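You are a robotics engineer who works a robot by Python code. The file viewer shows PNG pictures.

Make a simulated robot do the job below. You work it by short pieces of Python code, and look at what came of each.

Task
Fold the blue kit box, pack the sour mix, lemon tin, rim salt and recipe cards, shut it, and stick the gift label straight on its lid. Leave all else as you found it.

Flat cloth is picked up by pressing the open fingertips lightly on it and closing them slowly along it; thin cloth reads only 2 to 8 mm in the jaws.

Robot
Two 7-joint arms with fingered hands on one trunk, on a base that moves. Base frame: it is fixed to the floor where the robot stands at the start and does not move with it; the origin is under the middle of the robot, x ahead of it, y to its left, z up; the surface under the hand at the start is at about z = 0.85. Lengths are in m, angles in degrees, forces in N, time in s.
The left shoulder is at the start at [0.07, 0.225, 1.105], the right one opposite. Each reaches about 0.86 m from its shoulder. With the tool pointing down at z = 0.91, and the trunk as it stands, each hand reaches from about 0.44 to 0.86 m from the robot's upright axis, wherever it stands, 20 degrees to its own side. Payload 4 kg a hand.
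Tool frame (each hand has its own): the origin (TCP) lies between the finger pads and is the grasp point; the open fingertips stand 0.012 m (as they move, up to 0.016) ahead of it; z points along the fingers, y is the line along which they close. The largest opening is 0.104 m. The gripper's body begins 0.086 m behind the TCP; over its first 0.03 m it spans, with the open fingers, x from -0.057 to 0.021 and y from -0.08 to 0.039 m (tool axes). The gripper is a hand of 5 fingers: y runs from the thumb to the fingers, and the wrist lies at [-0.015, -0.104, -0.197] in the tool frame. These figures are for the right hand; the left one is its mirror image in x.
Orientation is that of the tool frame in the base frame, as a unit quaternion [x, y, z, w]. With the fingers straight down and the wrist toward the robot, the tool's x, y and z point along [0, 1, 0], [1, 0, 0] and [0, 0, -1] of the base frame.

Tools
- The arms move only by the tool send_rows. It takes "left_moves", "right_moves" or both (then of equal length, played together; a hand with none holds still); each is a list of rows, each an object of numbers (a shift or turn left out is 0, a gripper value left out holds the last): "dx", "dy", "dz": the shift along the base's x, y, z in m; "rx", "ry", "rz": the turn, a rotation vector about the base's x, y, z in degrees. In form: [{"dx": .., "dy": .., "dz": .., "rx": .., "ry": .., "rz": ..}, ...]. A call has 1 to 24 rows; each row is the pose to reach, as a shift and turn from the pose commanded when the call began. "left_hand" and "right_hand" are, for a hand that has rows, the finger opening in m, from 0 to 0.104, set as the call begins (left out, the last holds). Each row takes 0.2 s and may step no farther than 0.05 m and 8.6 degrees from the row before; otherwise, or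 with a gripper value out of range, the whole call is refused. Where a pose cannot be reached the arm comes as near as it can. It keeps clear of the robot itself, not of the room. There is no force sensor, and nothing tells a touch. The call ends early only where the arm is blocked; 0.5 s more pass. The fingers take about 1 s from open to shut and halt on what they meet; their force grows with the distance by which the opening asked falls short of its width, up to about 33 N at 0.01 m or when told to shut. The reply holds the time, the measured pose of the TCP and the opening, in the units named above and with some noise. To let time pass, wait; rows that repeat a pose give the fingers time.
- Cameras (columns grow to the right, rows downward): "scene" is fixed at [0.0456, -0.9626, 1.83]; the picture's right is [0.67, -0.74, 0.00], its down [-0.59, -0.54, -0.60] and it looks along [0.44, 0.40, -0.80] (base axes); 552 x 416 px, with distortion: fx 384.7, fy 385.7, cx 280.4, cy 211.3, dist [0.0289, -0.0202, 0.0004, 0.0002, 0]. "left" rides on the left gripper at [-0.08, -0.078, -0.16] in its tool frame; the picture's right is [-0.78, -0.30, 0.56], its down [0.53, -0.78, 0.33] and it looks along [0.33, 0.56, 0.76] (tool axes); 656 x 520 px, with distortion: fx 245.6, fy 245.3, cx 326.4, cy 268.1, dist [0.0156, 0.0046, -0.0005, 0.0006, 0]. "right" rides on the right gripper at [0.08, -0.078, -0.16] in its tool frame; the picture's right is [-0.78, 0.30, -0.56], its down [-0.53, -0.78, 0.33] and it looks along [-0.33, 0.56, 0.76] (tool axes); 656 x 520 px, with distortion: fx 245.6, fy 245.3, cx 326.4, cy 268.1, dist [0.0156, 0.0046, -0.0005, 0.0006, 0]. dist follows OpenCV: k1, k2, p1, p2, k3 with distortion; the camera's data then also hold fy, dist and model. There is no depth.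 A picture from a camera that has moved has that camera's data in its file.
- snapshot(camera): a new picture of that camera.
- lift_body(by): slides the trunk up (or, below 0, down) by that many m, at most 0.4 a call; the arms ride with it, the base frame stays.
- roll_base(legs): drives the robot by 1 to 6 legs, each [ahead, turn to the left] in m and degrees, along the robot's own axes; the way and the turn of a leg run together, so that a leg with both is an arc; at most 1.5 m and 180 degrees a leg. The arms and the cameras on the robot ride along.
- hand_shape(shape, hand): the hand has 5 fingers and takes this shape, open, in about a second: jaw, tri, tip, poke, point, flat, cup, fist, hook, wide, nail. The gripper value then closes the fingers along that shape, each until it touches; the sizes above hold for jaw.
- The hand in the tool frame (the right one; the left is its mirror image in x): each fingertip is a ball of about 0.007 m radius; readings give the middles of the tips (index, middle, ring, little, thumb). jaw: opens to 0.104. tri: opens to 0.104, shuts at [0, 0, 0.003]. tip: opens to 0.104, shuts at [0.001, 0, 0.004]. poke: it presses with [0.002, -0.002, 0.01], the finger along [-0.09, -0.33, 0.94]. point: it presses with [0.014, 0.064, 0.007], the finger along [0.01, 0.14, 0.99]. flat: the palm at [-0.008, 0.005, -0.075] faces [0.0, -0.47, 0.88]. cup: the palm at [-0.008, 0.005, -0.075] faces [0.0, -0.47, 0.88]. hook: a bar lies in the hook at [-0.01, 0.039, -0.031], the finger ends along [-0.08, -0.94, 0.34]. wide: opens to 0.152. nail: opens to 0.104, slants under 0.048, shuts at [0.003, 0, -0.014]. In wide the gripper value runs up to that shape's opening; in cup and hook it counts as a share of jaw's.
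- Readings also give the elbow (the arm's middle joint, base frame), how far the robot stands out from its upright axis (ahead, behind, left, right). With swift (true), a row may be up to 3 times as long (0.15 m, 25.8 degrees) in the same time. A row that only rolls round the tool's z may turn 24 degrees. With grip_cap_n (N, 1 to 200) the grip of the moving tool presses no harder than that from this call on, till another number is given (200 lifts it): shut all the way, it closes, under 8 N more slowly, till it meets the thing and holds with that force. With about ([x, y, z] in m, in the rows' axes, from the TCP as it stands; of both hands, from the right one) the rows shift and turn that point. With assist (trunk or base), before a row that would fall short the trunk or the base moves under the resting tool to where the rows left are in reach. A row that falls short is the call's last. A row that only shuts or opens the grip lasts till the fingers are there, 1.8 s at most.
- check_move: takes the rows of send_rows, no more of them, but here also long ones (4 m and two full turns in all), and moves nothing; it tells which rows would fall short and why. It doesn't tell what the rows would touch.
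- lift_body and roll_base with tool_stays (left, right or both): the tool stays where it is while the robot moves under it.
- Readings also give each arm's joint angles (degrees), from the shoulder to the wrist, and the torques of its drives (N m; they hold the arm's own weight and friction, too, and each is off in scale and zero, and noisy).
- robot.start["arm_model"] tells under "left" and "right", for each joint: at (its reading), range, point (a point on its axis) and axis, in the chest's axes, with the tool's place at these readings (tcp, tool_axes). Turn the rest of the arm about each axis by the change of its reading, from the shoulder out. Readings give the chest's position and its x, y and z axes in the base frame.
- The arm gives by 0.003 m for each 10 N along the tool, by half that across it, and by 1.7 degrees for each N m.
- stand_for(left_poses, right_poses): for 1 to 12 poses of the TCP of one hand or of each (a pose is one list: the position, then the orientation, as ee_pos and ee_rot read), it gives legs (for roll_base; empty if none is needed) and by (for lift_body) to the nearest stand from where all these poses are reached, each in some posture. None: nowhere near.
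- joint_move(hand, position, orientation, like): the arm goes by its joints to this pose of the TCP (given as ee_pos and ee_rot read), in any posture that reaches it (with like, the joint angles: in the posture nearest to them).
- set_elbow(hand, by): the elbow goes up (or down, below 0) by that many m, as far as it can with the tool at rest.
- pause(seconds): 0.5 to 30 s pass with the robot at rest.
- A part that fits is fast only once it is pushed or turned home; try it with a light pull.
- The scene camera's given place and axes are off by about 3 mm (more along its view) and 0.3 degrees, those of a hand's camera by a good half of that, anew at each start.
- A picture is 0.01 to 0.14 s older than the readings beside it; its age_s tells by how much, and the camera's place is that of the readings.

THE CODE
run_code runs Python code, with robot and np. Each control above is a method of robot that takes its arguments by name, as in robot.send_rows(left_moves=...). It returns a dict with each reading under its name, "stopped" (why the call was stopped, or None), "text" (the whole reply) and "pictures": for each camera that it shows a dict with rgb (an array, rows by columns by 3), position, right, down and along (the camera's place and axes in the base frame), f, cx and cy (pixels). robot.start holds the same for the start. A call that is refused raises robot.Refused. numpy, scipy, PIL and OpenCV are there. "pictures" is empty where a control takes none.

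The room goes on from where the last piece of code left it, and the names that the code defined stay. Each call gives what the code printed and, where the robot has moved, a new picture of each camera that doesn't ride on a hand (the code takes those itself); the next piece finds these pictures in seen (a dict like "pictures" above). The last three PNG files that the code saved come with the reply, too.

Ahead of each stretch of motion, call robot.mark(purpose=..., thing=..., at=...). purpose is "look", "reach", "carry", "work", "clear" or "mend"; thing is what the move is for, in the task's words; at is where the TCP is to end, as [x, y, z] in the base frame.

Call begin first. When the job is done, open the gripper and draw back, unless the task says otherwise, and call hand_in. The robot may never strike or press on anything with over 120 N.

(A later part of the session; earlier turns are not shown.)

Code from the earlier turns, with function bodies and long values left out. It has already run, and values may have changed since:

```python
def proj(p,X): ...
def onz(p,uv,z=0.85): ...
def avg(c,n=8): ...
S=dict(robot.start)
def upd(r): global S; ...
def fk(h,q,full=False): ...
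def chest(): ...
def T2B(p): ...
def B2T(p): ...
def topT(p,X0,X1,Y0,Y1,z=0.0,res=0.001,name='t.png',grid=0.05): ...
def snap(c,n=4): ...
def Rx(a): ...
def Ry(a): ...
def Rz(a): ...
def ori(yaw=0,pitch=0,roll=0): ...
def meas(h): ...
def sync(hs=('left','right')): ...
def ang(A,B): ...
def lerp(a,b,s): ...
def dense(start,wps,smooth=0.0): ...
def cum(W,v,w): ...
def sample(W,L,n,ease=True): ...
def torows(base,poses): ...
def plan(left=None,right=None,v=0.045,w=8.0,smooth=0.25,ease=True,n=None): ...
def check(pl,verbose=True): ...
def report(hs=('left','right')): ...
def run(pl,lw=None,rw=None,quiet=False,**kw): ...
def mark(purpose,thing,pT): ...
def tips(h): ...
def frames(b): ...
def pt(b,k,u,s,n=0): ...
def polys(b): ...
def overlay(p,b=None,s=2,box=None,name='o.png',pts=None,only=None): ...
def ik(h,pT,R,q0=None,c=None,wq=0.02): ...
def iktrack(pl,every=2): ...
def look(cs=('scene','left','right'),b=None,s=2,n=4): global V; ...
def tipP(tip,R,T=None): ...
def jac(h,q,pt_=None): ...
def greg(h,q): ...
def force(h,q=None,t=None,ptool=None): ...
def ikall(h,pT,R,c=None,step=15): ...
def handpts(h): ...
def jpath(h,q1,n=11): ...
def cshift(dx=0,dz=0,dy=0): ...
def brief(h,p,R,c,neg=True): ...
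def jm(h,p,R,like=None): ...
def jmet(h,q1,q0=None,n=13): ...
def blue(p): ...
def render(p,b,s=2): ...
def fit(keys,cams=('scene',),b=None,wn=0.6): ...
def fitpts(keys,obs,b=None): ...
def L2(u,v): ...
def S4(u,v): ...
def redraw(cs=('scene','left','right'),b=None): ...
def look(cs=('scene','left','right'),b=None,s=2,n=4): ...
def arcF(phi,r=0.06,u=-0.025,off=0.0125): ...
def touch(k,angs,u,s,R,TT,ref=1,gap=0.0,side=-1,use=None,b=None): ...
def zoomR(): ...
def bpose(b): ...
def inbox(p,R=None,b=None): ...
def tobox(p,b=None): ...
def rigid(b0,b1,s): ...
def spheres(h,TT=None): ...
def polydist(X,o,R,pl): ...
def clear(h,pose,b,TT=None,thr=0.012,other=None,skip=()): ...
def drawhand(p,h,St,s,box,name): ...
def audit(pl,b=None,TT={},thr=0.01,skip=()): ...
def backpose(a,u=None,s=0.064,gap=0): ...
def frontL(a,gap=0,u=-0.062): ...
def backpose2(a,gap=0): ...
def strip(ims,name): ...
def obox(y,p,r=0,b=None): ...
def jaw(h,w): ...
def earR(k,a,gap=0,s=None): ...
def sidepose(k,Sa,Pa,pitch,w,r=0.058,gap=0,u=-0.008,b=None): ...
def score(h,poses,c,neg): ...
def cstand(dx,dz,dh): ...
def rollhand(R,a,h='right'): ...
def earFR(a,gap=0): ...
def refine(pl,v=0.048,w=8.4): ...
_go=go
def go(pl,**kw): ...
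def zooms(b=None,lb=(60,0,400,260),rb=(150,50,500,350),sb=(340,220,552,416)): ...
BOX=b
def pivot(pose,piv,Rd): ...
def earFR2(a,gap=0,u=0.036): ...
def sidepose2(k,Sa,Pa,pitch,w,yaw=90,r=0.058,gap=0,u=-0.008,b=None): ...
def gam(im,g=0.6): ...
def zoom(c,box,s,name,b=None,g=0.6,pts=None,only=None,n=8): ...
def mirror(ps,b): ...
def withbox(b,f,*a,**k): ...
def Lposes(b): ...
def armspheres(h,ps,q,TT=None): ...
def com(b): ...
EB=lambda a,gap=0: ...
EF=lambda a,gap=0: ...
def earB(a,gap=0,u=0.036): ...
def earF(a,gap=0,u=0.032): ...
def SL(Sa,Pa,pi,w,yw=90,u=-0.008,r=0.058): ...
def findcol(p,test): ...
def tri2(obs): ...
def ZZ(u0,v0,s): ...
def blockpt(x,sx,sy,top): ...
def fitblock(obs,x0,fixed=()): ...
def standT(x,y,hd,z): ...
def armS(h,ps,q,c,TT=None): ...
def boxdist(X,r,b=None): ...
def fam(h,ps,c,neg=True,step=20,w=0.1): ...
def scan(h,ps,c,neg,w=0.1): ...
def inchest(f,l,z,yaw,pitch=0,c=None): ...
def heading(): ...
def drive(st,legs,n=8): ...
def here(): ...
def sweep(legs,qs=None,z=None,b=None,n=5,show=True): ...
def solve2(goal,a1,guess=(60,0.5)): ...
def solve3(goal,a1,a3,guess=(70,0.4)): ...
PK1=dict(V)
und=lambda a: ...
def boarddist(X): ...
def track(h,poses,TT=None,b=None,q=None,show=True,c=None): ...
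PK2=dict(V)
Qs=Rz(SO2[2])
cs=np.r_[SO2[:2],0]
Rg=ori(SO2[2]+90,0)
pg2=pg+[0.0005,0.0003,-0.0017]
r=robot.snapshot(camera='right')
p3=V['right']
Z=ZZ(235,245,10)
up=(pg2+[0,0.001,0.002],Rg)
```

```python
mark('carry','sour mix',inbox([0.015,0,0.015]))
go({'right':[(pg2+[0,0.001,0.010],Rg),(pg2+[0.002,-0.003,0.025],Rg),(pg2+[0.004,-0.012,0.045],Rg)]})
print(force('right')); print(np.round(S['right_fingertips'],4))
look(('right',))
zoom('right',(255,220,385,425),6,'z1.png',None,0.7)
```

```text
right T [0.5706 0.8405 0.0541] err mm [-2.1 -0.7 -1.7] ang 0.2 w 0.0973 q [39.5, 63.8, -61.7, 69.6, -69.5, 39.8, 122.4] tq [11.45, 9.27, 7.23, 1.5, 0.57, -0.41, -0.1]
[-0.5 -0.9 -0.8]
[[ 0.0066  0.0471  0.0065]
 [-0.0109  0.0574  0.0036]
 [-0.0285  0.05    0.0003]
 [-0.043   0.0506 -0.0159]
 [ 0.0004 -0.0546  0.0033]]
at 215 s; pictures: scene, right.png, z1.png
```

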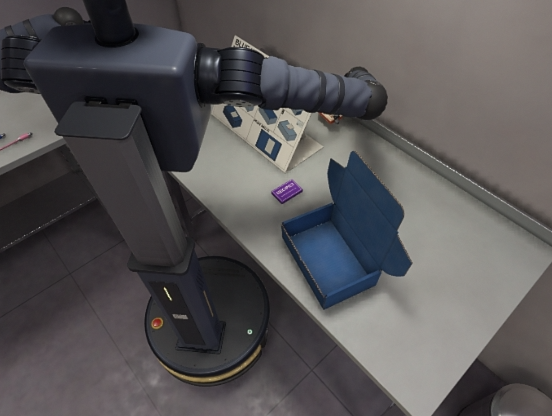

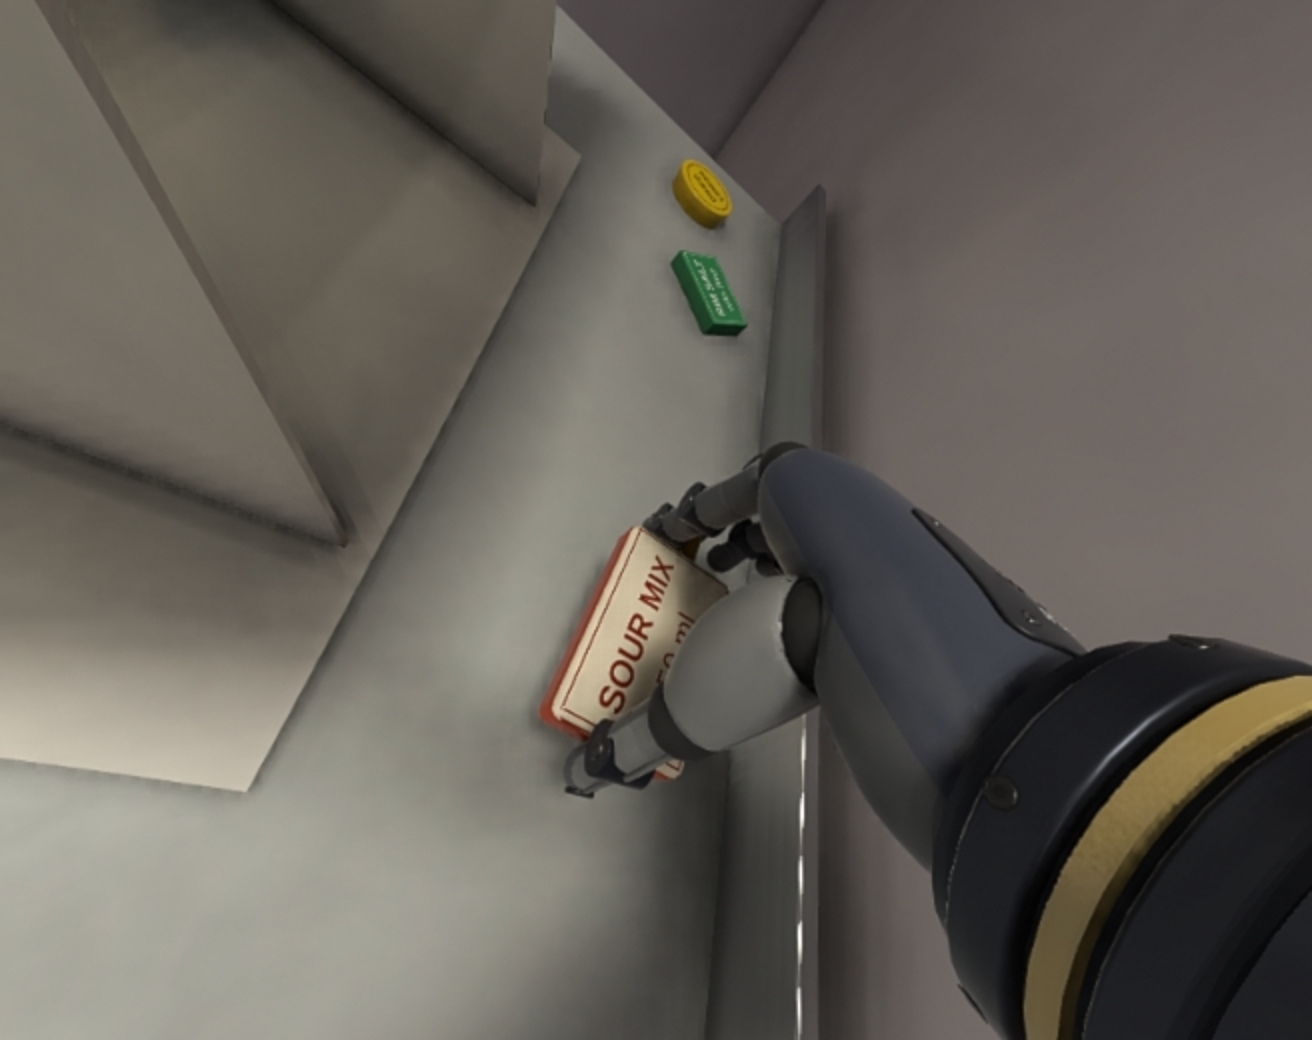

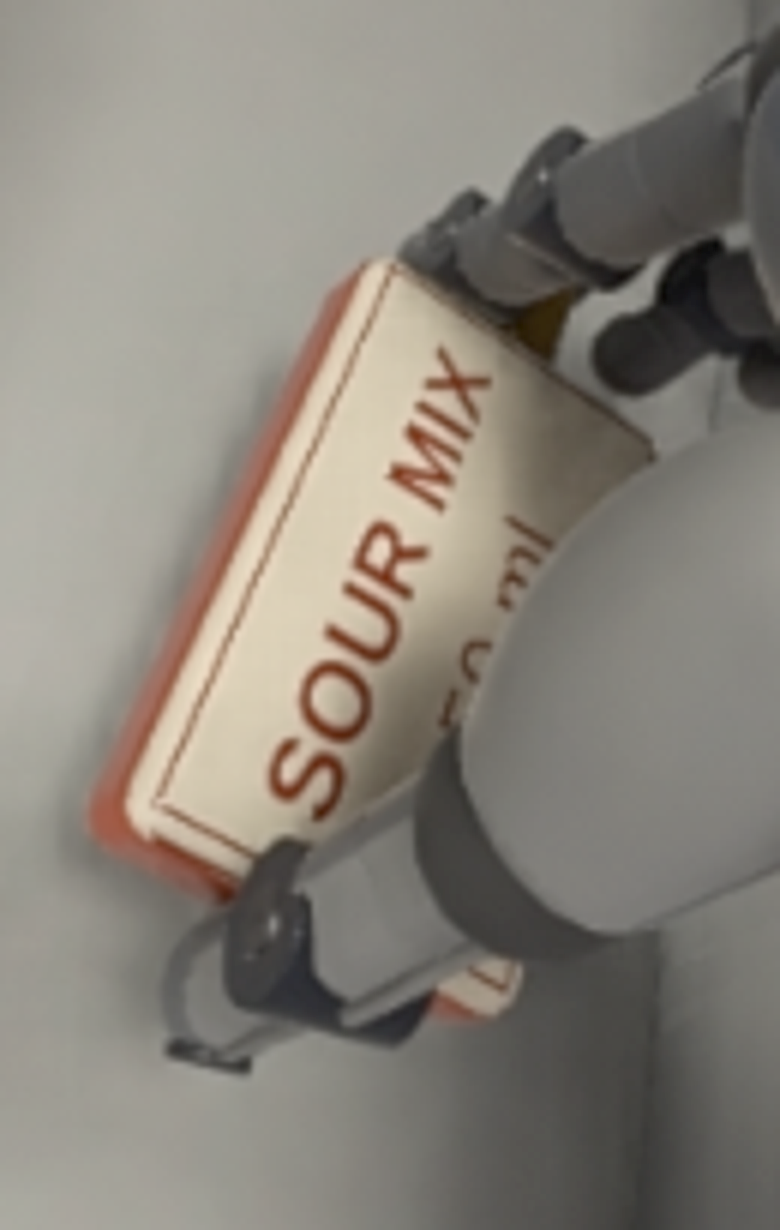

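```python
def scan(h,ps,c,neg,w=0.1):
    o=[]
    for q,m,el in ikall(h,*ps,c,20):
        if (q[5]<0)!=neg or m<5 or q[2]>60 or q[0]>130: continue
        X,r=armS(h,ps,q,c,jaw(h,w)); o.append((int(q[2]),int(m),int(el[2]*100),int(1000*(boarddist(X)-r).min()),int(1000*boxdist(X[-18:],r[-18:])[1])))
    return sorted(o)
putS=(inbox([-0.038,0.0,0.0145]),obox(90,0)); overS=(inbox([-0.038,0.0,0.11]),obox(90,0))
gT=(np.array([0.567,1.251,0.012]),ori(-30,0)); gA=(np.array([0.591,1.138,0.012]),ori(-50,0))
putT=(inbox([0.02,0.045,0.015]),obox(-90,0)); putA=(inbox([0.02,-0.045,0.015]),obox(-90,0))
for x,Y,hd,z in ((-0.12,1.01,-15,0.44),(-0.12,1.01,-25,0.44),(-0.12,1.01,-25,0.50),(-0.12,1.01,-35,0.47)):
    c=standT(x,Y,hd,z); print(x,Y,hd,z)
    print(' put',scan('right',putS,c,False)); print(' over',scan('right',overS,c,False)); print(' tin',scan('left',gT,c,True)); print(' salt',scan('left',gA,c,True))
for hd in (-60,-70,-80):
    c=standT(-0.12,1.01,hd,0.45); print(hd,' putT',scan('left',putT,c,True),'\n    putA',scan('left',putA,c,True))
```

```text
-0.12 1.01 -15 0.44
 put [(-78, 48, 38, 291, 64), (-24, 38, 33, 291, 64), (-2, 26, 27, 291, 64), (12, 14, 22, 291, 64)]
 over [(-128, 18, 43, 311, 69), (-31, 5, 55, 311, 69), (-22, 16, 55, 311, 69), (-12, 23, 53, 311, 69), (-2, 28, 49, 311, 69), (0, 30, 36, 311, 69), (11, 17, 30, 311, 69)]
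 tin [(-117, 29, 39, 51, 665), (-83, 63, 34, 51, 665), (-50, 69, 28, 51, 665), (-25, 64, 23, 51, 665), (-6, 54, 19, 51, 665), (9, 46, 17, 51, 650), (25, 35, 16, 51, 611), (40, 26, 17, 31, 554), (57, 18, 20, 10, 505)]
 salt [(-110, 36, 36, 39, 646), (-83, 56, 32, 42, 646), (-57, 56, 28, 40, 646), (-35, 56, 24, 34, 645), (-15, 48, 21, 22, 636), (2, 39, 19, 4, 608), (20, 29, 19, -17, 560), (37, 21, 20, -38, 515), (55, 15, 23, -49, 477)]
-0.12 1.01 -25 0.44
 put [(-124, 22, 40, 291, 64), (-86, 44, 35, 291, 64), (-49, 33, 30, 291, 64), (-22, 22, 25, 291, 64), (-3, 11, 21, 291, 64)]
 over [(-139, 7, 46, 311, 69), (-92, 38, 40, 311, 69), (-44, 26, 34, 311, 69), (-16, 14, 28, 311, 69), (-2, 6, 54, 311, 69)]
 tin [(-132, 14, 42, 51, 632), (-78, 65, 36, 51, 632), (-33, 65, 31, 51, 632), (-9, 65, 25, 51, 632), (6, 56, 20, 51, 632), (20, 46, 16, 51, 630), (33, 39, 15, 51, 607), (47, 33, 15, 28, 555)]
 salt [(-119, 27, 39, 42, 632), (-84, 62, 34, 45, 632), (-51, 66, 29, 46, 632), (-25, 62, 24, 41, 632), (-6, 52, 20, 29, 627), (10, 43, 17, 10, 606), (25, 36, 17, -14, 564), (41, 29, 17, -37, 508), (57, 22, 20, -40, 459)]
-0.12 1.01 -25 0.5
 put [(-118, 28, 42, 291, 64), (-85, 46, 38, 291, 64), (-54, 37, 34, 291, 64), (-28, 27, 30, 291, 64), (-8, 18, 27, 291, 64), (9, 9, 24, 291, 64)]
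 over [(-129, 17, 48, 311, 70), (-87, 42, 43, 311, 70), (-46, 31, 38, 311, 70), (-19, 19, 32, 311, 70), (-1, 7, 28, 311, 70)]
 tin [(-121, 25, 43, 51, 654), (-79, 67, 39, 51, 654), (-42, 67, 34, 51, 654), (-17, 67, 30, 51, 654), (1, 64, 25, 51, 654), (16, 53, 22, 51, 646), (31, 43, 21, 51, 618), (46, 34, 20, 40, 568)]
 salt [(-114, 18, 41, 37, 646), (-84, 52, 37, 38, 646), (-55, 56, 33, 38, 646), (-30, 56, 29, 33, 645), (-10, 56, 26, 22, 638), (7, 48, 23, 8, 612), (24, 39, 22, -13, 570), (40, 31, 23, -34, 523), (57, 25, 25, -46, 481)]
-0.12 1.01 -35 0.47
 put [(-136, 10, 41, 291, 64), (-112, 34, 38, 291, 64), (-85, 39, 35, 291, 64), (-59, 30, 31, 291, 64), (-36, 21, 27, 291, 64), (-15, 12, 24, 291, 64), (3, 5, 22, 291, 64)]
 over [(-117, 29, 44, 311, 69), (-86, 35, 39, 311, 69), (-56, 24, 34, 311, 69), (-31, 13, 29, 311, 69)]
 tin [(-45, 64, 41, 51, 607), (-6, 47, 35, 51, 607), (8, 48, 30, 51, 607), (20, 53, 24, 51, 607), (31, 54, 20, 51, 607), (42, 44, 17, 51, 598), (54, 37, 17, 37, 563)]
 salt [(-128, 5, 43, 40, 607), (-80, 50, 38, 43, 607), (-38, 69, 33, 43, 607), (-12, 69, 28, 40, 607), (4, 58, 23, 30, 607), (19, 48, 20, 14, 597), (33, 39, 18, -11, 568), (47, 33, 18, -36, 515)]
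-60  putT [(-133, 13, 41, 133, 6), (-114, 32, 36, 94, 6), (-95, 37, 32, 66, 5), (-75, 37, 27, 57, 6), (-56, 32, 23, 65, 6), (-38, 25, 20, 89, 6), (-21, 16, 18, 126, 6), (-4, 6, 19, 152, 6)] 
    putA [(-127, 9, 34, 194, 6), (-107, 11, 33, 186, 6), (-88, 11, 32, 182, 6), (-69, 11, 31, 181, 6), (-50, 9, 30, 183, 6), (-31, 7, 29, 189, 6)]
-70  putT [(-141, 5, 44, 143, 6), (-121, 25, 39, 97, 3), (-99, 47, 34, 49, 2), (-76, 52, 28, 29, 3), (-55, 47, 23, 32, 6), (-35, 39, 19, 55, 6), (-18, 28, 16, 94, 6), (-2, 16, 16, 138, 6)] 
    putA [(-134, 12, 39, 168, 6), (-115, 31, 36, 134, 6), (-95, 35, 32, 111, 6), (-75, 34, 29, 101, 6), (-55, 31, 26, 104, 6), (-37, 26, 23, 120, 6), (-18, 19, 22, 146, 6), (0, 11, 22, 180, 6)]
-80  putT [(-130, 16, 42, 112, 2), (-104, 42, 36, 54, 0), (-76, 56, 30, 14, 1), (-51, 56, 24, 11, 3), (-30, 51, 19, 29, 6), (-13, 39, 15, 68, 6), (1, 26, 14, 122, 6), (17, 12, 15, 160, 6)] 
    putA [(-123, 23, 39, 134, 2), (-101, 45, 34, 91, 0), (-78, 52, 30, 68, 1), (-56, 48, 25, 65, 5), (-35, 41, 21, 80, 5), (-17, 32, 19, 110, 6), (0, 22, 18, 152, 6), (17, 11, 19, 199, 6)]
at 215 s; pictures: none, as the robot has not moved
```

```python
tr=inchest(0.44,-0.36,0.375,72,0); tl=inchest(0.36,0.48,0.25,-15,8)
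print(tr[0],tl[0])
pl=plan(right=[(np.array([0.578,0.79,0.13]),Rg),(np.array([0.565,0.76,0.27]),Rz(8)@Rg),(np.array([0.53,0.78,0.365]),Rz(22)@Rg),tr],left=[tl],v=0.04)
qr=track('right',pl['right'],np.array(S['right_fingertips']),BOX); ql=track('left',pl['left'][2::3]+[tl],None,None)
print(check(pl,False)['text'])
legs=solve3(np.array([-0.122,1.008,-25]),-0.085,0.0,(40,0.27)); print(legs)
sweep(legs,{'left':ql,'right':qr},n=4)
```

```text
[0.44942678 0.83677592 0.375     ] [-0.17503599  1.40422809  0.25      ]
right 0 [0.574 0.83  0.072] [ 40  67 -61  72 -69  41 123] e 0.0 0.0 elbow [0.36 0.54 0.39] board 0.035(-20) wall 0.033 arm-box T 0.073
right 1 [0.576 0.808 0.106] [ 40  72 -60  76 -67  43 123] e 0.0 0.0 elbow [0.35 0.52 0.42] board 0.037(-20) wall 0.031 arm-box T 0.080
right 2 [0.576 0.791 0.142] [ 41  77 -59  79 -65  47 123] e 0.0 0.0 elbow [0.35 0.5  0.44] board 0.061(-20) wall 0.032 arm-box T 0.090
right 3 [0.573 0.78  0.18 ] [ 43  81 -57  82 -64  51 123] e 0.0 0.0 elbow [0.34 0.49 0.46] board 0.093(-20) wall 0.034 arm-box T 0.100
right 4 [0.57  0.771 0.219] [ 46  84 -55  84 -63  56 123] e 0.0 0.0 elbow [0.34 0.48 0.47] board 0.119(-41) wall 0.038 arm-box T 0.109
right 5 [0.564 0.767 0.258] [ 48  85 -53  86 -62  62 123] e 0.0 0.0 elbow [0.33 0.47 0.48] board 0.116(-70) wall 0.039 arm-box T 0.116
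right 6 [0.554 0.767 0.297] [ 52  86 -50  87 -62  69 123] e 0.0 0.0 elbow [0.33 0.47 0.49] board 0.109(-69) wall 0.041 arm-box T 0.120
right 7 [0.541 0.774 0.333] [ 56  85 -48  88 -63  77 123] e 0.0 0.0 elbow [0.34 0.47 0.49] board 0.107(-68) wall 0.045 arm-box T 0.121
right 8 [0.517 0.79  0.36 ] [ 59  84 -46  91 -63  82 125] e 0.0 0.0 elbow [0.34 0.48 0.49] board 0.103(-68) wall 0.059 arm-box T 0.122
right 9 [0.485 0.812 0.37 ] [ 61  82 -45  97 -62  83 128] e 0.0 0.0 elbow [0.35 0.49 0.48] board 0.095(-68) wall 0.083 arm-box T 0.122
right 10 [0.461 0.829 0.374] [ 61  81 -45 101 -62  83 130] e 0.0 0.0 elbow [0.35 0.49 0.48] board 0.093(-68) wall 0.102 arm-box T 0.121
right 11 [0.449 0.837 0.375] [ 62  80 -45 103 -63  83 131] e 0.0 0.0 elbow [0.35 0.49 0.48] board 0.095(-68) wall 0.111 arm-box T 0.121
left 0 [0.017 1.259 0.266] [ 38  89 -51 134  81 -35   0] e 0.0 0.0 elbow [-0.42  1.28  0.49] board 0.332(-61) wall 0.591 
left 1 [-0.054  1.313  0.26 ] [ 39 106 -61 132  92 -21  -9] e 0.0 0.0 elbow [-0.46  1.23  0.56] board 0.405(-69) wall 0.665 
left 2 [-0.125  1.367  0.254] [ 49 114 -75 126 108 -18 -24] e 0.0 0.0 elbow [-0.49  1.19  0.58] board 0.482(-69) wall 0.739 
left 3 [-0.175  1.404  0.25 ] [ 55 117 -82 120 116 -19 -31] e 0.0 0.0 elbow [-0.5   1.17  0.58] board 0.537(-69) wall 0.793 
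left 4 [-0.175  1.404  0.25 ] [ 55 117 -82 120 116 -19 -31] e 0.0 0.0 elbow [-0.5   1.17  0.58] board 0.537(-69) wall 0.793 
every row is in reach
left fingertips at the last pose, as now bent (base frame): [[0.358, 0.319, 1.101], [0.352, 0.335, 1.101], [0.346, 0.35, 1.105], [0.34, 0.364, 1.117], [0.296, 0.301, 1.092]]
right fingertips at the last pose, as now bent (base frame): [[0.87, -0.272, 1.218], [0.882, -0.256, 1.22], [0.901, -0.258, 1.224], [0.915, -0.253, 1.24], [0.908, -0.366, 1.221]]
[[-0.085, 40.5], [0.277, 0.0], [0.0, -107.8]]
-0.12 0.81   42 | l tcp [-0.17  1.4   0.25] board 0.54 box F 0.63 minX -0.56 minz 0.24 | r tcp [0.45 0.84 0.38] board 0.09 box T 0.12 minX 0.02 minz 0.36
-0.13 0.79   52 | l tcp [-0.29  1.37  0.25] board 0.63 box F 0.63 minX -0.63 minz 0.24 | r tcp [0.42 0.92 0.38] board 0.10 box T 0.15 minX 0.03 minz 0.36
-0.14 0.77   63 | l tcp [-0.4   1.31  0.25] board 0.70 box F 0.63 minX -0.69 minz 0.24 | r tcp [0.38 1.   0.38] board 0.10 box T 0.19 minX 0.03 minz 0.36
-0.15 0.75   73 | l tcp [-0.5   1.24  0.25] board 0.73 box F 0.63 minX -0.73 minz 0.24 | r tcp [0.32 1.07 0.38] board 0.12 box T 0.24 minX 0.02 minz 0.36
-0.16 0.73   83 | l tcp [-0.59  1.15  0.25] board 0.75 box F 0.62 minX -0.75 minz 0.24 | r tcp [0.26 1.12 0.38] board 0.15 box T 0.28 minX 0.02 minz 0.36
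-0.15 0.80   83 | l tcp [-0.58  1.22  0.25] board 0.75 box F 0.64 minX -0.74 minz 0.24 | r tcp [0.26 1.19 0.38] board 0.15 box LL 0.33 minX 0.02 minz 0.36
-0.14 0.87   83 | l tcp [-0.57  1.29  0.25] board 0.74 box F 0.67 minX -0.73 minz 0.24 | r tcp [0.27 1.26 0.38] board 0.15 box LL 0.39 minX 0.03 minz 0.36
-0.13 0.94   83 | l tcp [-0.56  1.36  0.25] board 0.73 box F 0.71 minX -0.72 minz 0.24 | r tcp [0.28 1.33 0.38] board 0.15 box LL 0.44 minX 0.04 minz 0.36
-0.12 1.01   83 | l tcp [-0.55  1.43  0.25] board 0.72 box F 0.74 minX -0.71 minz 0.24 | r tcp [0.29 1.4  0.38] board 0.15 box LL 0.50 minX 0.05 minz 0.36
-0.12 1.01   56 | l tcp [-0.32  1.58  0.25] board 0.66 box F 0.77 minX -0.64 minz 0.24 | r tcp [0.42 1.17 0.38] board 0.10 box LL 0.32 minX 0.04 minz 0.36
-0.12 1.01   29 | l tcp [-0.04  1.6   0.25] board 0.55 box F 0.77 minX -0.47 minz 0.24 | r tcp [0.44 0.91 0.38] board 0.09 box T 0.14 minX -0.01 minz 0.36
-0.12 1.01    2 | l tcp [0.22 1.5  0.25] board 0.33 box LL 0.73 minX -0.24 minz 0.24 | r tcp [0.33 0.66 0.38] board 0.13 box T 0.13 minX -0.10 minz 0.36
-0.12 1.01  -25 | l tcp [0.41 1.29 0.25] board 0.07 box LL 0.65 minX -0.02 minz 0.24 | r tcp [0.12 0.5  0.38] board 0.35 box T 0.10 minX -0.29 minz 0.36
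at 215 s; pictures: scene
```

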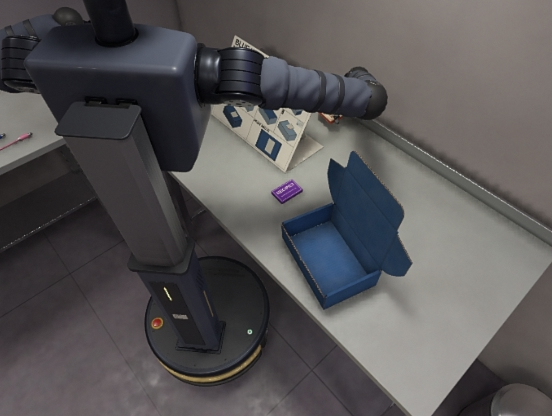

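```python
p1=PK1['right']
for uv in ((467,372),(418,148),(345,60),(500,235),(565,315),(640,365),(262,40)): print(uv,np.round(B2T(onz(p1,L2(*uv))),3))
# height of the tall unit: its top corner above its foot
foot=onz(p1,L2(500,235)); 
for hgt in (0.05,0.1,0.15,0.2): print(hgt,np.round(proj(p1,foot+[0,0,hgt])*2))
```

```text
(467, 372) [-0.137  1.437  0.   ]
(418, 148) [-0.89   1.894  0.   ]
(345, 60) [-1.201  1.906  0.   ]
(500, 235) [-0.602  1.927  0.   ]
(565, 315) [-0.322  1.906  0.   ]
(640, 365) [-0.153  2.072  0.   ]
(262, 40) [-1.058  1.642  0.   ]
0.05 [508. 216.]
0.1 [517. 197.]
0.15 [527. 177.]
0.2 [538. 156.]
at 215 s; pictures: none, as the robot has not moved
```

```python
tl=inchest(0.35,0.49,0.27,-22,0)
pl=plan(right=[(np.array([0.578,0.79,0.13]),Rg),(np.array([0.565,0.76,0.27]),Rz(8)@Rg),(np.array([0.53,0.78,0.365]),Rz(22)@Rg),tr],left=[tl],v=0.04)
mark('carry','sour mix',putS[0])
go(pl); print(B2T(S['right_elbow']),B2T(S['left_elbow']))
assert S['right_width']>0.09 and B2T(S['right_elbow'])[2]>0.42
legs=solve3(np.array([-0.124,1.008,-25]),-0.085,0.0,(40,0.27)); print(legs)
r=upd(robot.roll_base(legs=legs)); sync(); print(here()); report()
look(b=BOX)
```

```text
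left T [-0.1879  1.4052  0.2695] err mm [ 1.2  0.3 -0.5] ang 0.3 w 0.0497 q [45.5, 117.4, -69.2, 116.4, 124.2, -31.3, -39.2] tq [1.34, 11.17, 5.73, -1.85, 0.23, 0.74, 0.09]
right T [0.4452 0.8364 0.3737] err mm [-4.3 -0.3 -1.3] ang 0.3 w 0.0982 q [59.3, 80.3, -42.7, 103.4, -63.0, 83.1, 131.5] tq [8.42, 6.43, 7.51, 0.07, 0.67, -0.71, -0.09]
[0.34957407 0.49252232 0.4763    ] [-0.49172237  1.17755487  0.5977    ]
[[-0.085, 41.0], [0.277, 0.0], [0.0, -108.3]]
(np.float64(-0.12343728313332519), np.float64(0.9975603310786038), np.float64(-24.746452024743423))
left T [0.3991 1.296  0.2715] err mm [0. 0. 0.] ang 0.0 w 0.0497 q [45.4, 117.5, -68.9, 116.6, 123.9, -31.4, -38.8] tq [2.55, 11.21, 5.14, -1.67, 0.41, 0.63, 0.0]
right T [0.1242 0.4902 0.3734] err mm [0. 0. 0.] ang 0.0 w 0.0989 q [59.0, 80.6, -42.7, 103.3, -62.5, 82.9, 131.2] tq [9.19, 5.56, 7.56, 0.08, 0.61, -0.6, -0.07]
at 226 s; pictures: scene, scene.png, left.png, right.png
```

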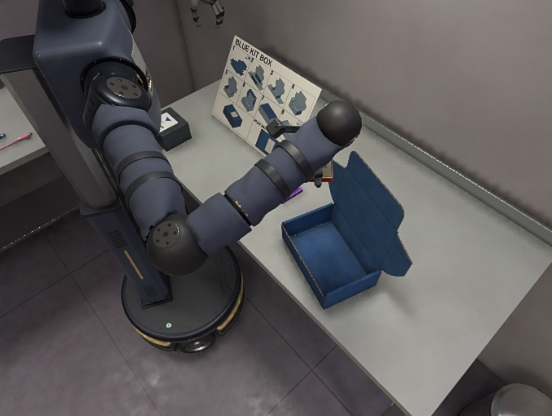

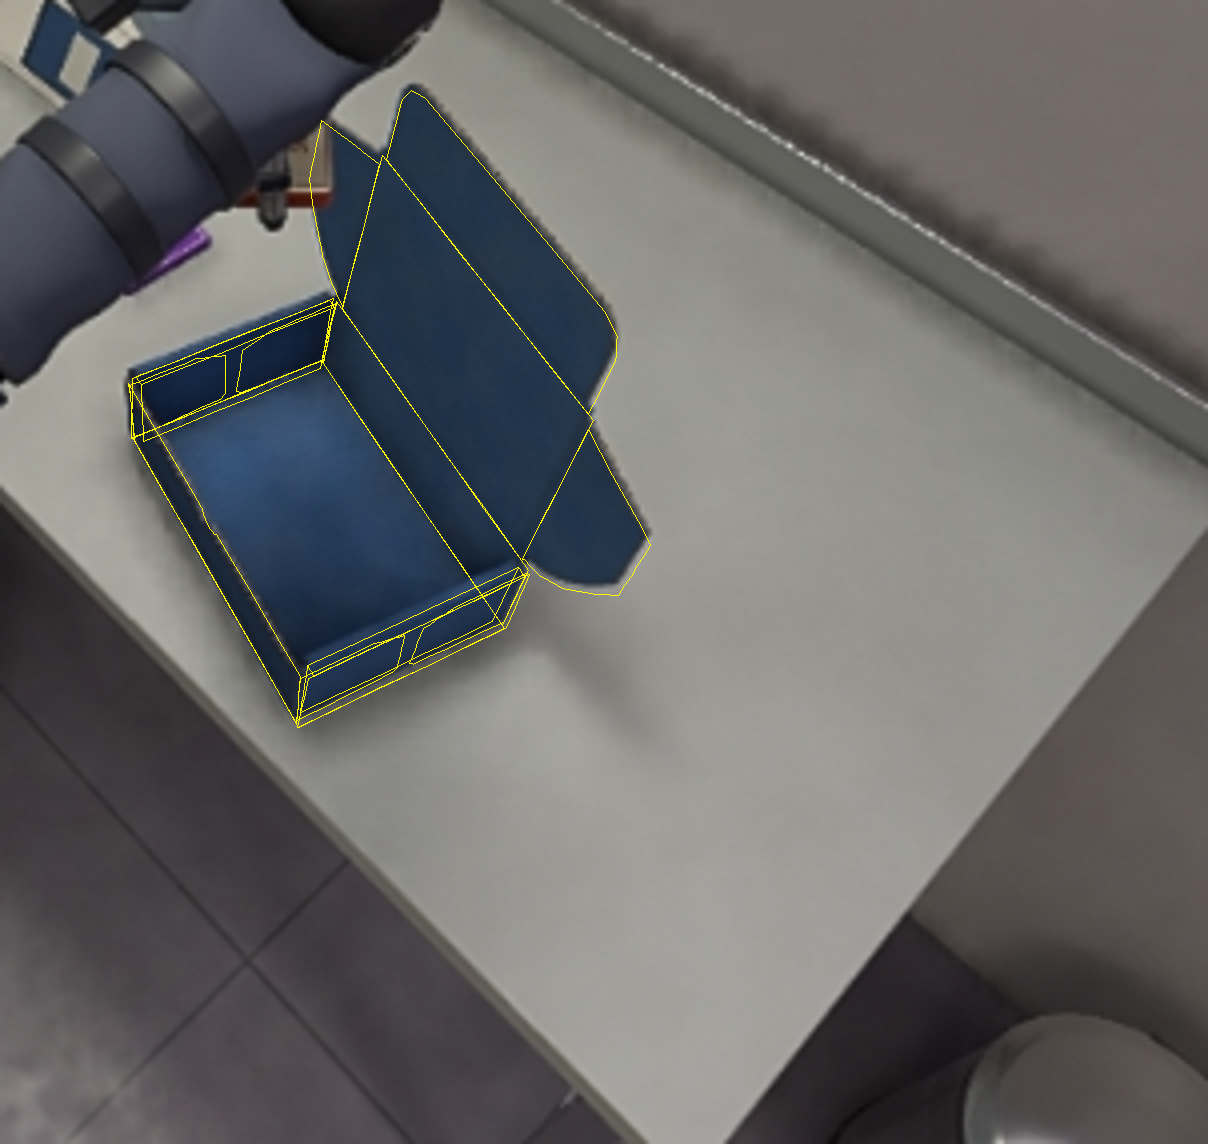

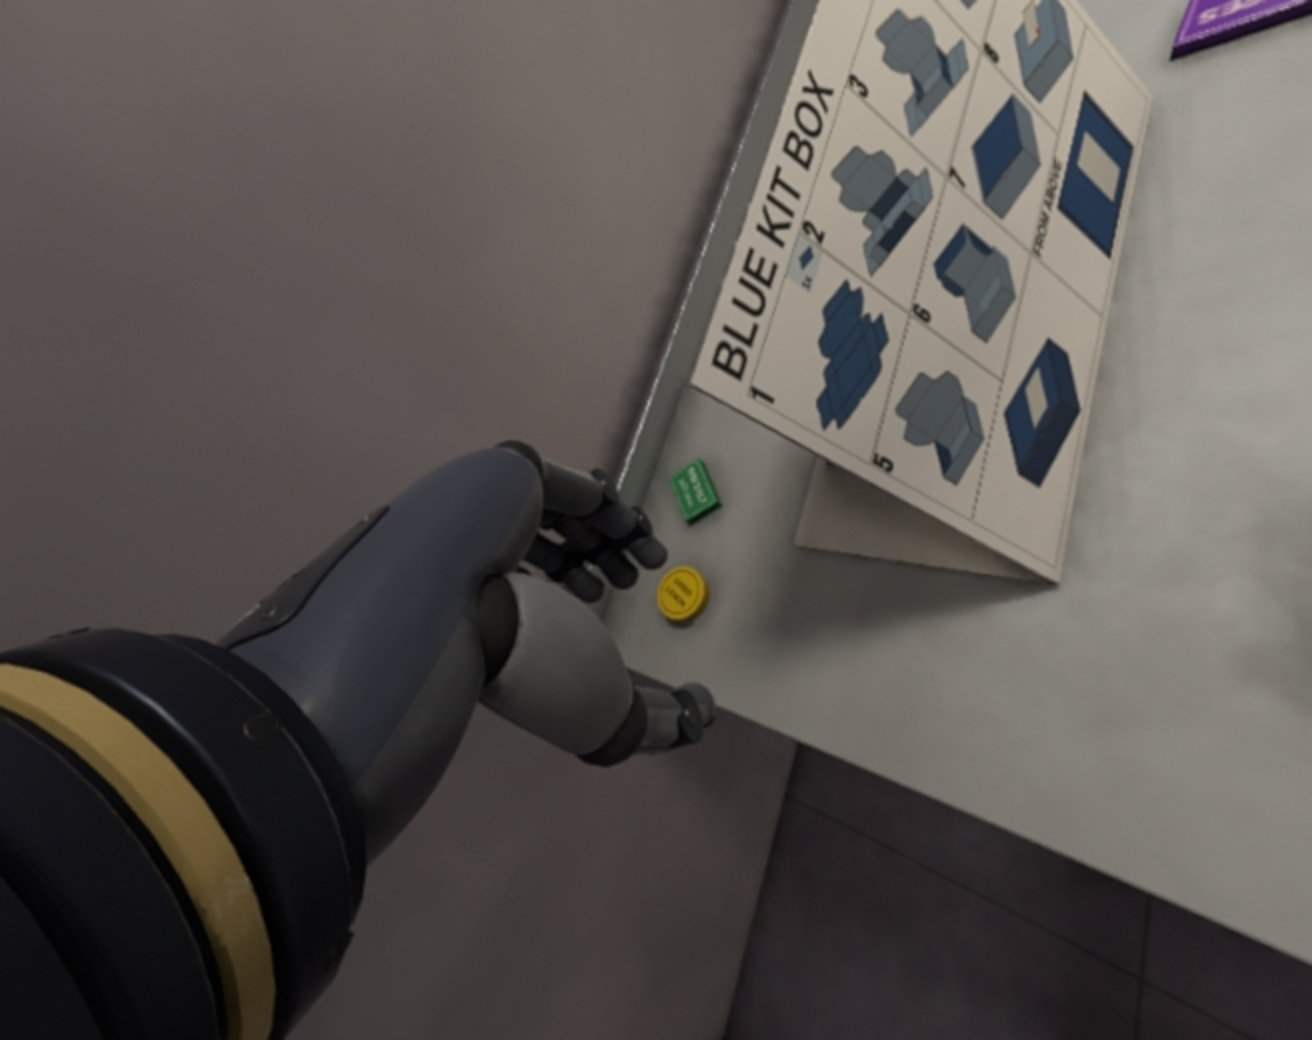

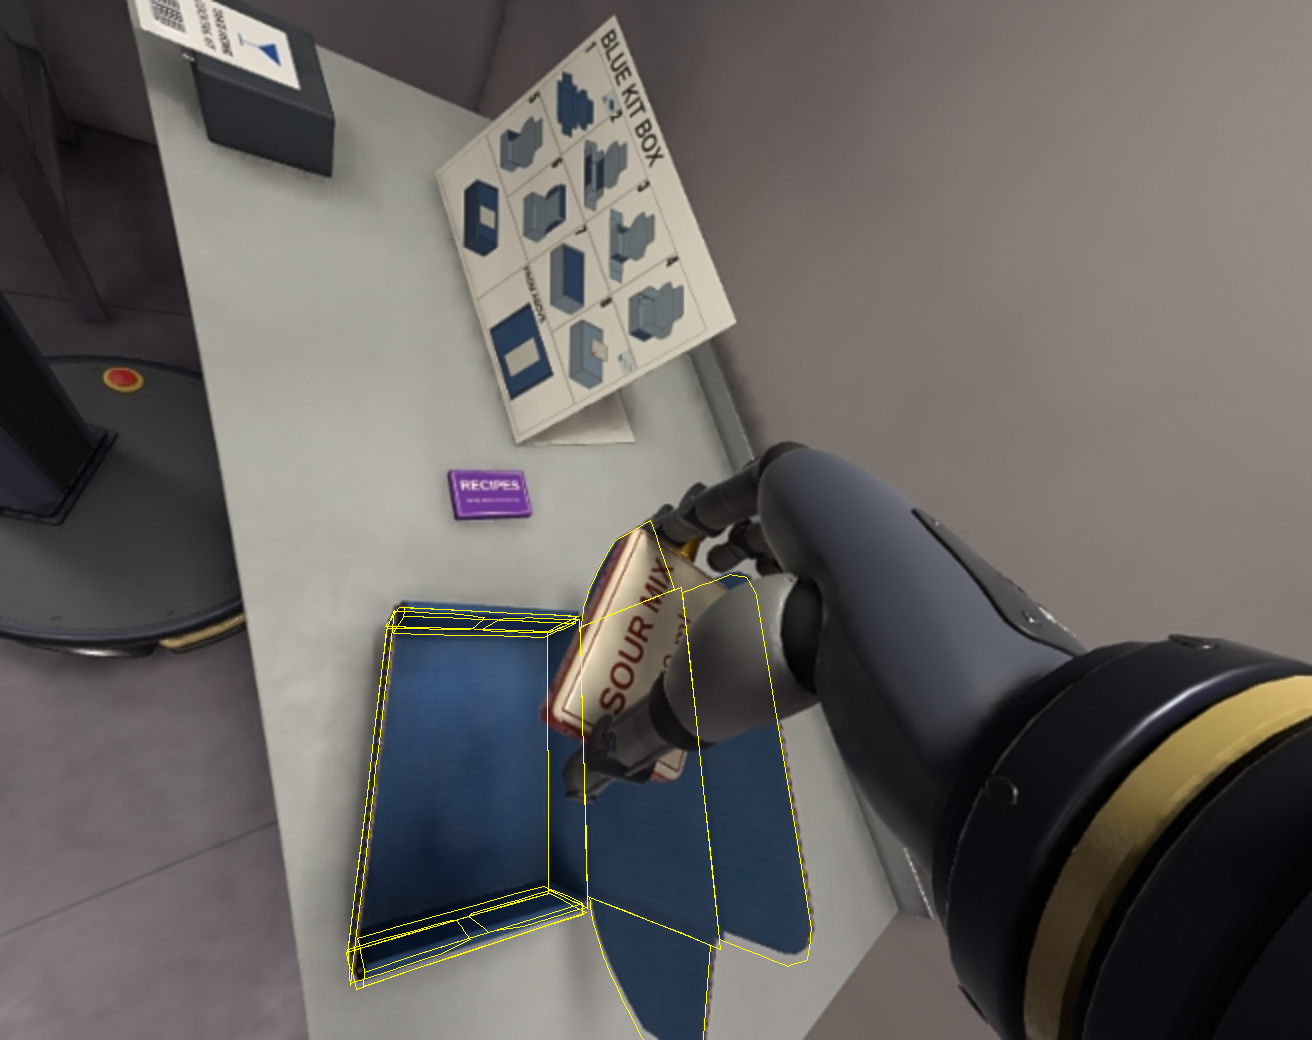

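```python
obs=[('right','F',0.1225,0.0785,L2(390,614)),('right','F',-0.1225,0.0785,L2(352,955)),('right','B',-0.1165,0.0785,L2(589,897)),('right','SR',-0.0825,0,L2(358,980))]
bR=fitpts(['x','y','yaw'],obs)
pL=V['left']; TIN=B2T(onz(pL,L2(681,593),0.868)); print('tin',TIN)
putS=(inbox([-0.040,0.002,0.016],None,bR),obox(90,0,0,bR))
preT=(np.array([TIN[0]-0.006,TIN[1]+0.006,0.07]),ori(-48,0))
pl=plan(right=[(putS[0]+[0,0.005,0.17],Rz(-5)@putS[1]),(putS[0]+[0,0,0.09],putS[1]),(putS[0]+[0,0,0.012],putS[1])],left=[(np.array([0.50,1.285,0.19]),ori(-48,0)),preT],v=0.04)
track('right',pl['right'][1::2],np.array(S['right_fingertips']),BOX); track('left',pl['left'][1::2]+[preT],jaw('left',0.085))
audit({'right':pl['right']},bR,{},0.02)
print(check(pl,False)['text'])
```

```text
{'x': 0.1444, 'y': 0.4302, 'yaw': -15.4} [  1.4  -1.8   2.1  14.1   0.9  -1.5  -3.4 -14.6]
tin [0.57050576 1.25396963 0.018     ]
right 0 [0.119 0.478 0.32 ] [ 53  81 -46 100 -62  80 119] e 0.0 0.0 elbow [-0.23  0.44  0.47] board 0.344(-61) wall 0.474 arm-box T 0.208
right 1 [0.113 0.462 0.249] [ 47  78 -49  94 -62  80 103] e 0.0 0.0 elbow [-0.22  0.44  0.45] board 0.334(-61) wall 0.484 arm-box T 0.146
right 2 [0.107 0.449 0.178] [ 43  72 -52  85 -65  80  89] e 0.0 0.0 elbow [-0.2   0.45  0.42] board 0.325(-61) wall 0.492 arm-box T 0.094
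right 3 [0.106 0.443 0.105] [ 40  66 -55  76 -68  79  78] e 0.0 0.0 elbow [-0.18  0.45  0.39] board 0.308(-61) wall 0.496 arm-box T 0.070
right 4 [0.106 0.443 0.041] [ 37  60 -57  66 -69  76  71] e 0.0 0.0 elbow [-0.16  0.46  0.36] board 0.293(-62) wall 0.496 arm-box L 0.065
left 0 [0.431 1.292 0.245] [ 43 110 -68 110 121 -31 -38] e 0.0 0.0 elbow [0.11 1.49 0.58] board 0.065(-71) wall 0.159 
left 1 [0.473 1.287 0.209] [ 42 100 -67 101 118 -32 -39] e 0.0 0.0 elbow [0.15 1.48 0.54] board 0.083(-74) wall 0.117 
left 2 [0.509 1.28  0.167] [ 42  91 -67  91 116 -33 -41] e 0.0 0.0 elbow [0.19 1.47 0.5 ] board 0.101(-32) wall 0.082 
left 3 [0.537 1.271 0.121] [ 41  82 -67  80 116 -33 -45] e 0.0 0.0 elbow [0.21 1.45 0.46] board 0.079(-20) wall 0.053 
left 4 [0.56  1.262 0.078] [ 41  73 -67  70 118 -33 -51] e 0.0 0.0 elbow [0.24 1.42 0.42] board 0.069(-20) wall 0.030 
left 5 [0.565 1.26  0.07 ] [ 41  72 -67  68 118 -33 -52] e 0.0 0.0 elbow [0.24 1.42 0.41] board 0.069(-20) wall 0.026 
right 10 {'base': ('idx', 11), 'table': ('idx', 15)}
every row is in reach
left fingertips at the last pose, as now bent (base frame): [[1.062, 0.066, 0.916], [1.076, 0.076, 0.916], [1.089, 0.085, 0.92], [1.103, 0.094, 0.932], [1.028, 0.122, 0.917]]
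right fingertips at the last pose, as now bent (base frame): [[0.522, -0.628, 0.872], [0.542, -0.623, 0.873], [0.555, -0.636, 0.878], [0.569, -0.641, 0.894], [0.491, -0.724, 0.875]]
at 226 s; pictures: scene
```

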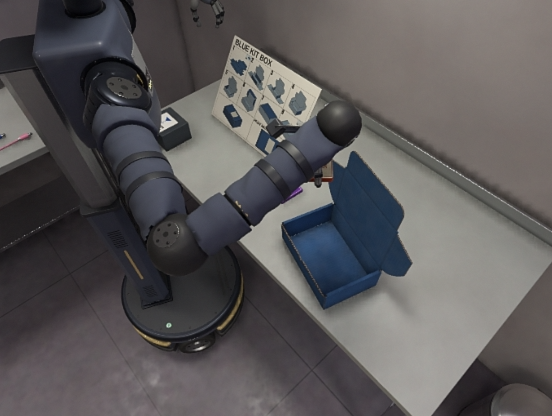

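```python
bR=dict(BOX,x=0.1435,y=0.433,yaw=-16.2)
putS=(inbox([-0.039,0.002,0.016],None,bR),obox(90,0,0,bR))
pl=plan(right=[(putS[0]+[0.003,0.005,0.17],Rz(-5)@putS[1]),(putS[0]+[0.003,0,0.09],putS[1]),(putS[0]+[0,0,0.012],putS[1])],left=[(np.array([0.50,1.285,0.19]),ori(-48,0)),preT],v=0.04)
go(pl,lw=0.085)
look(('left','right'),b=bR)
```

```text
left T [0.5642 1.2604 0.0693] err mm [-0.3  0.4 -0.7] ang 0.2 w 0.0844 q [38.6, 71.1, -63.8, 67.2, 117.0, -34.2, -52.0] tq [9.35, 13.19, 5.16, -0.13, 0.33, 0.57, 0.05]
right T [0.1062 0.4455 0.0277] err mm [-0.4 -0.4 -0.3] ang 0.2 w 0.0989 q [35.7, 58.5, -55.8, 65.1, -69.8, 74.9, 70.5] tq [11.15, 9.99, 5.96, 2.38, 0.76, 0.19, -0.01]
at 229 s; pictures: scene, left.png, right.png
```

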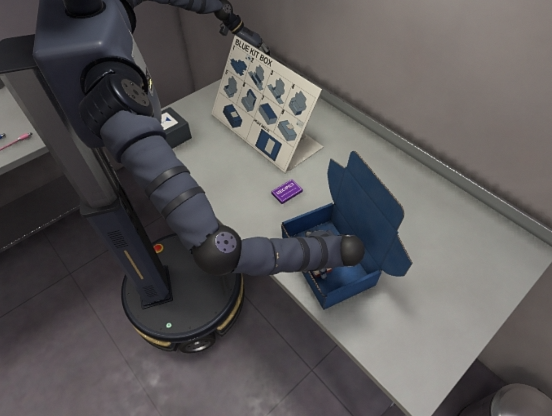

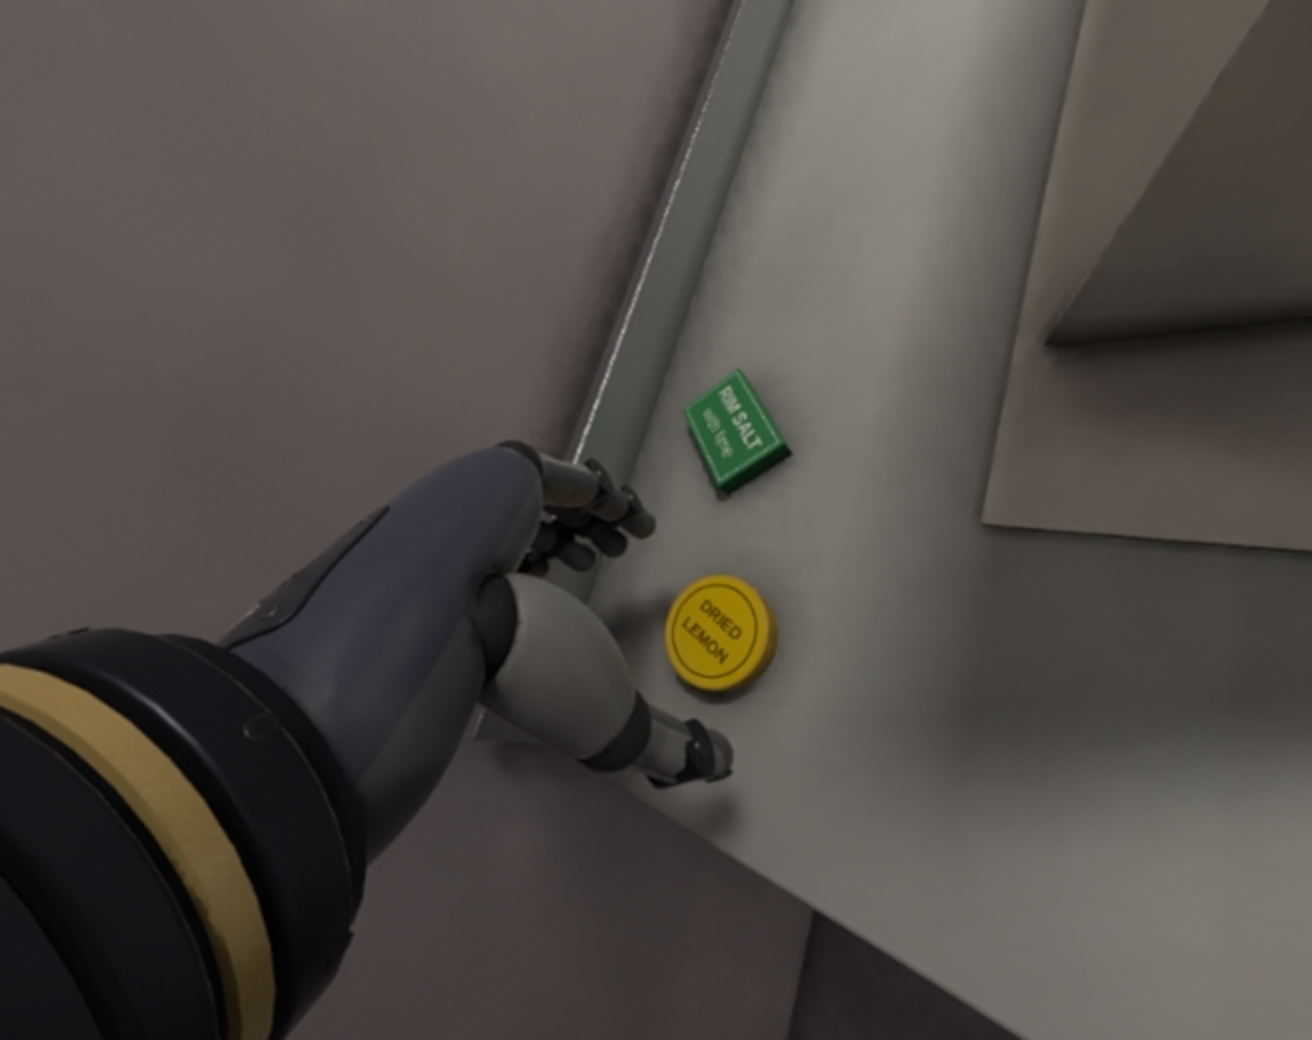

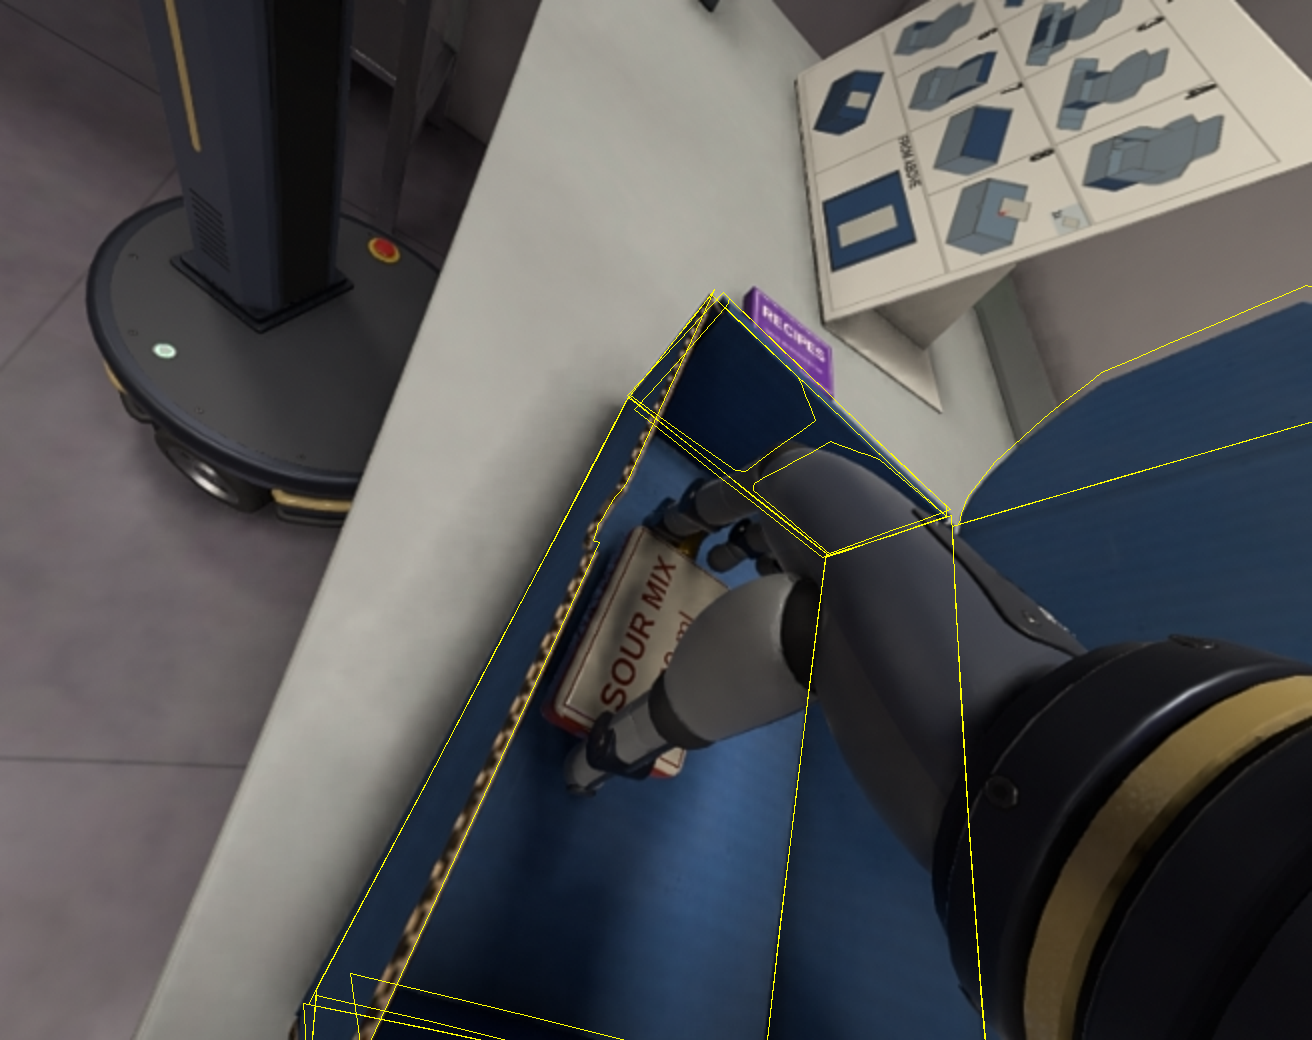

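```python
pR=V['right']; zt=0.85+0.0277-0.0113+0.0133
print('flask',[np.round(tobox(B2T(onz(pR,L2(*uv),zt)),bR),4) for uv in ((638,527),(549,716),(680,778))])
pL2=V['left']; PK3=dict(V)
zoom('left',(325,175,405,355),7,'z1.png',None,0.7)
print(tri2([(pL2,L2(717,632)),(pL,L2(681,593))]))
print(tri2([(pL2,L2(738,370)),(pL,L2(699,460))]),tri2([(pL2,L2(985,523)),(pL,L2(796,544))]))
print('backsplash',[np.round(B2T(onz(pL2,L2(*uv))),4) for uv in ((790,10),(690,300),(635,465))])
```

```text
flask [array([-0.0585,  0.037 ,  0.0297]), array([-0.0622, -0.0449,  0.0297]), array([-0.0068, -0.0443,  0.0297])]
(array([0.56663856, 1.25361185, 0.02303648]), [array([-0.6,  0.8]), array([ 0.3, -0.4])])
(array([0.60001345, 1.10732266, 0.02071615]), [array([0.3, 0.1]), array([-0.2, -0.1])]) (array([0.47340633, 1.18020404, 0.0033544 ]), [array([0. , 0.3]), array([-0. , -0.1])])
backsplash [array([0.6718, 0.7534, 0.    ]), array([0.6739, 1.0274, 0.    ]), array([0.673, 1.159, 0.   ])]
at 229 s; pictures: z1.png
```

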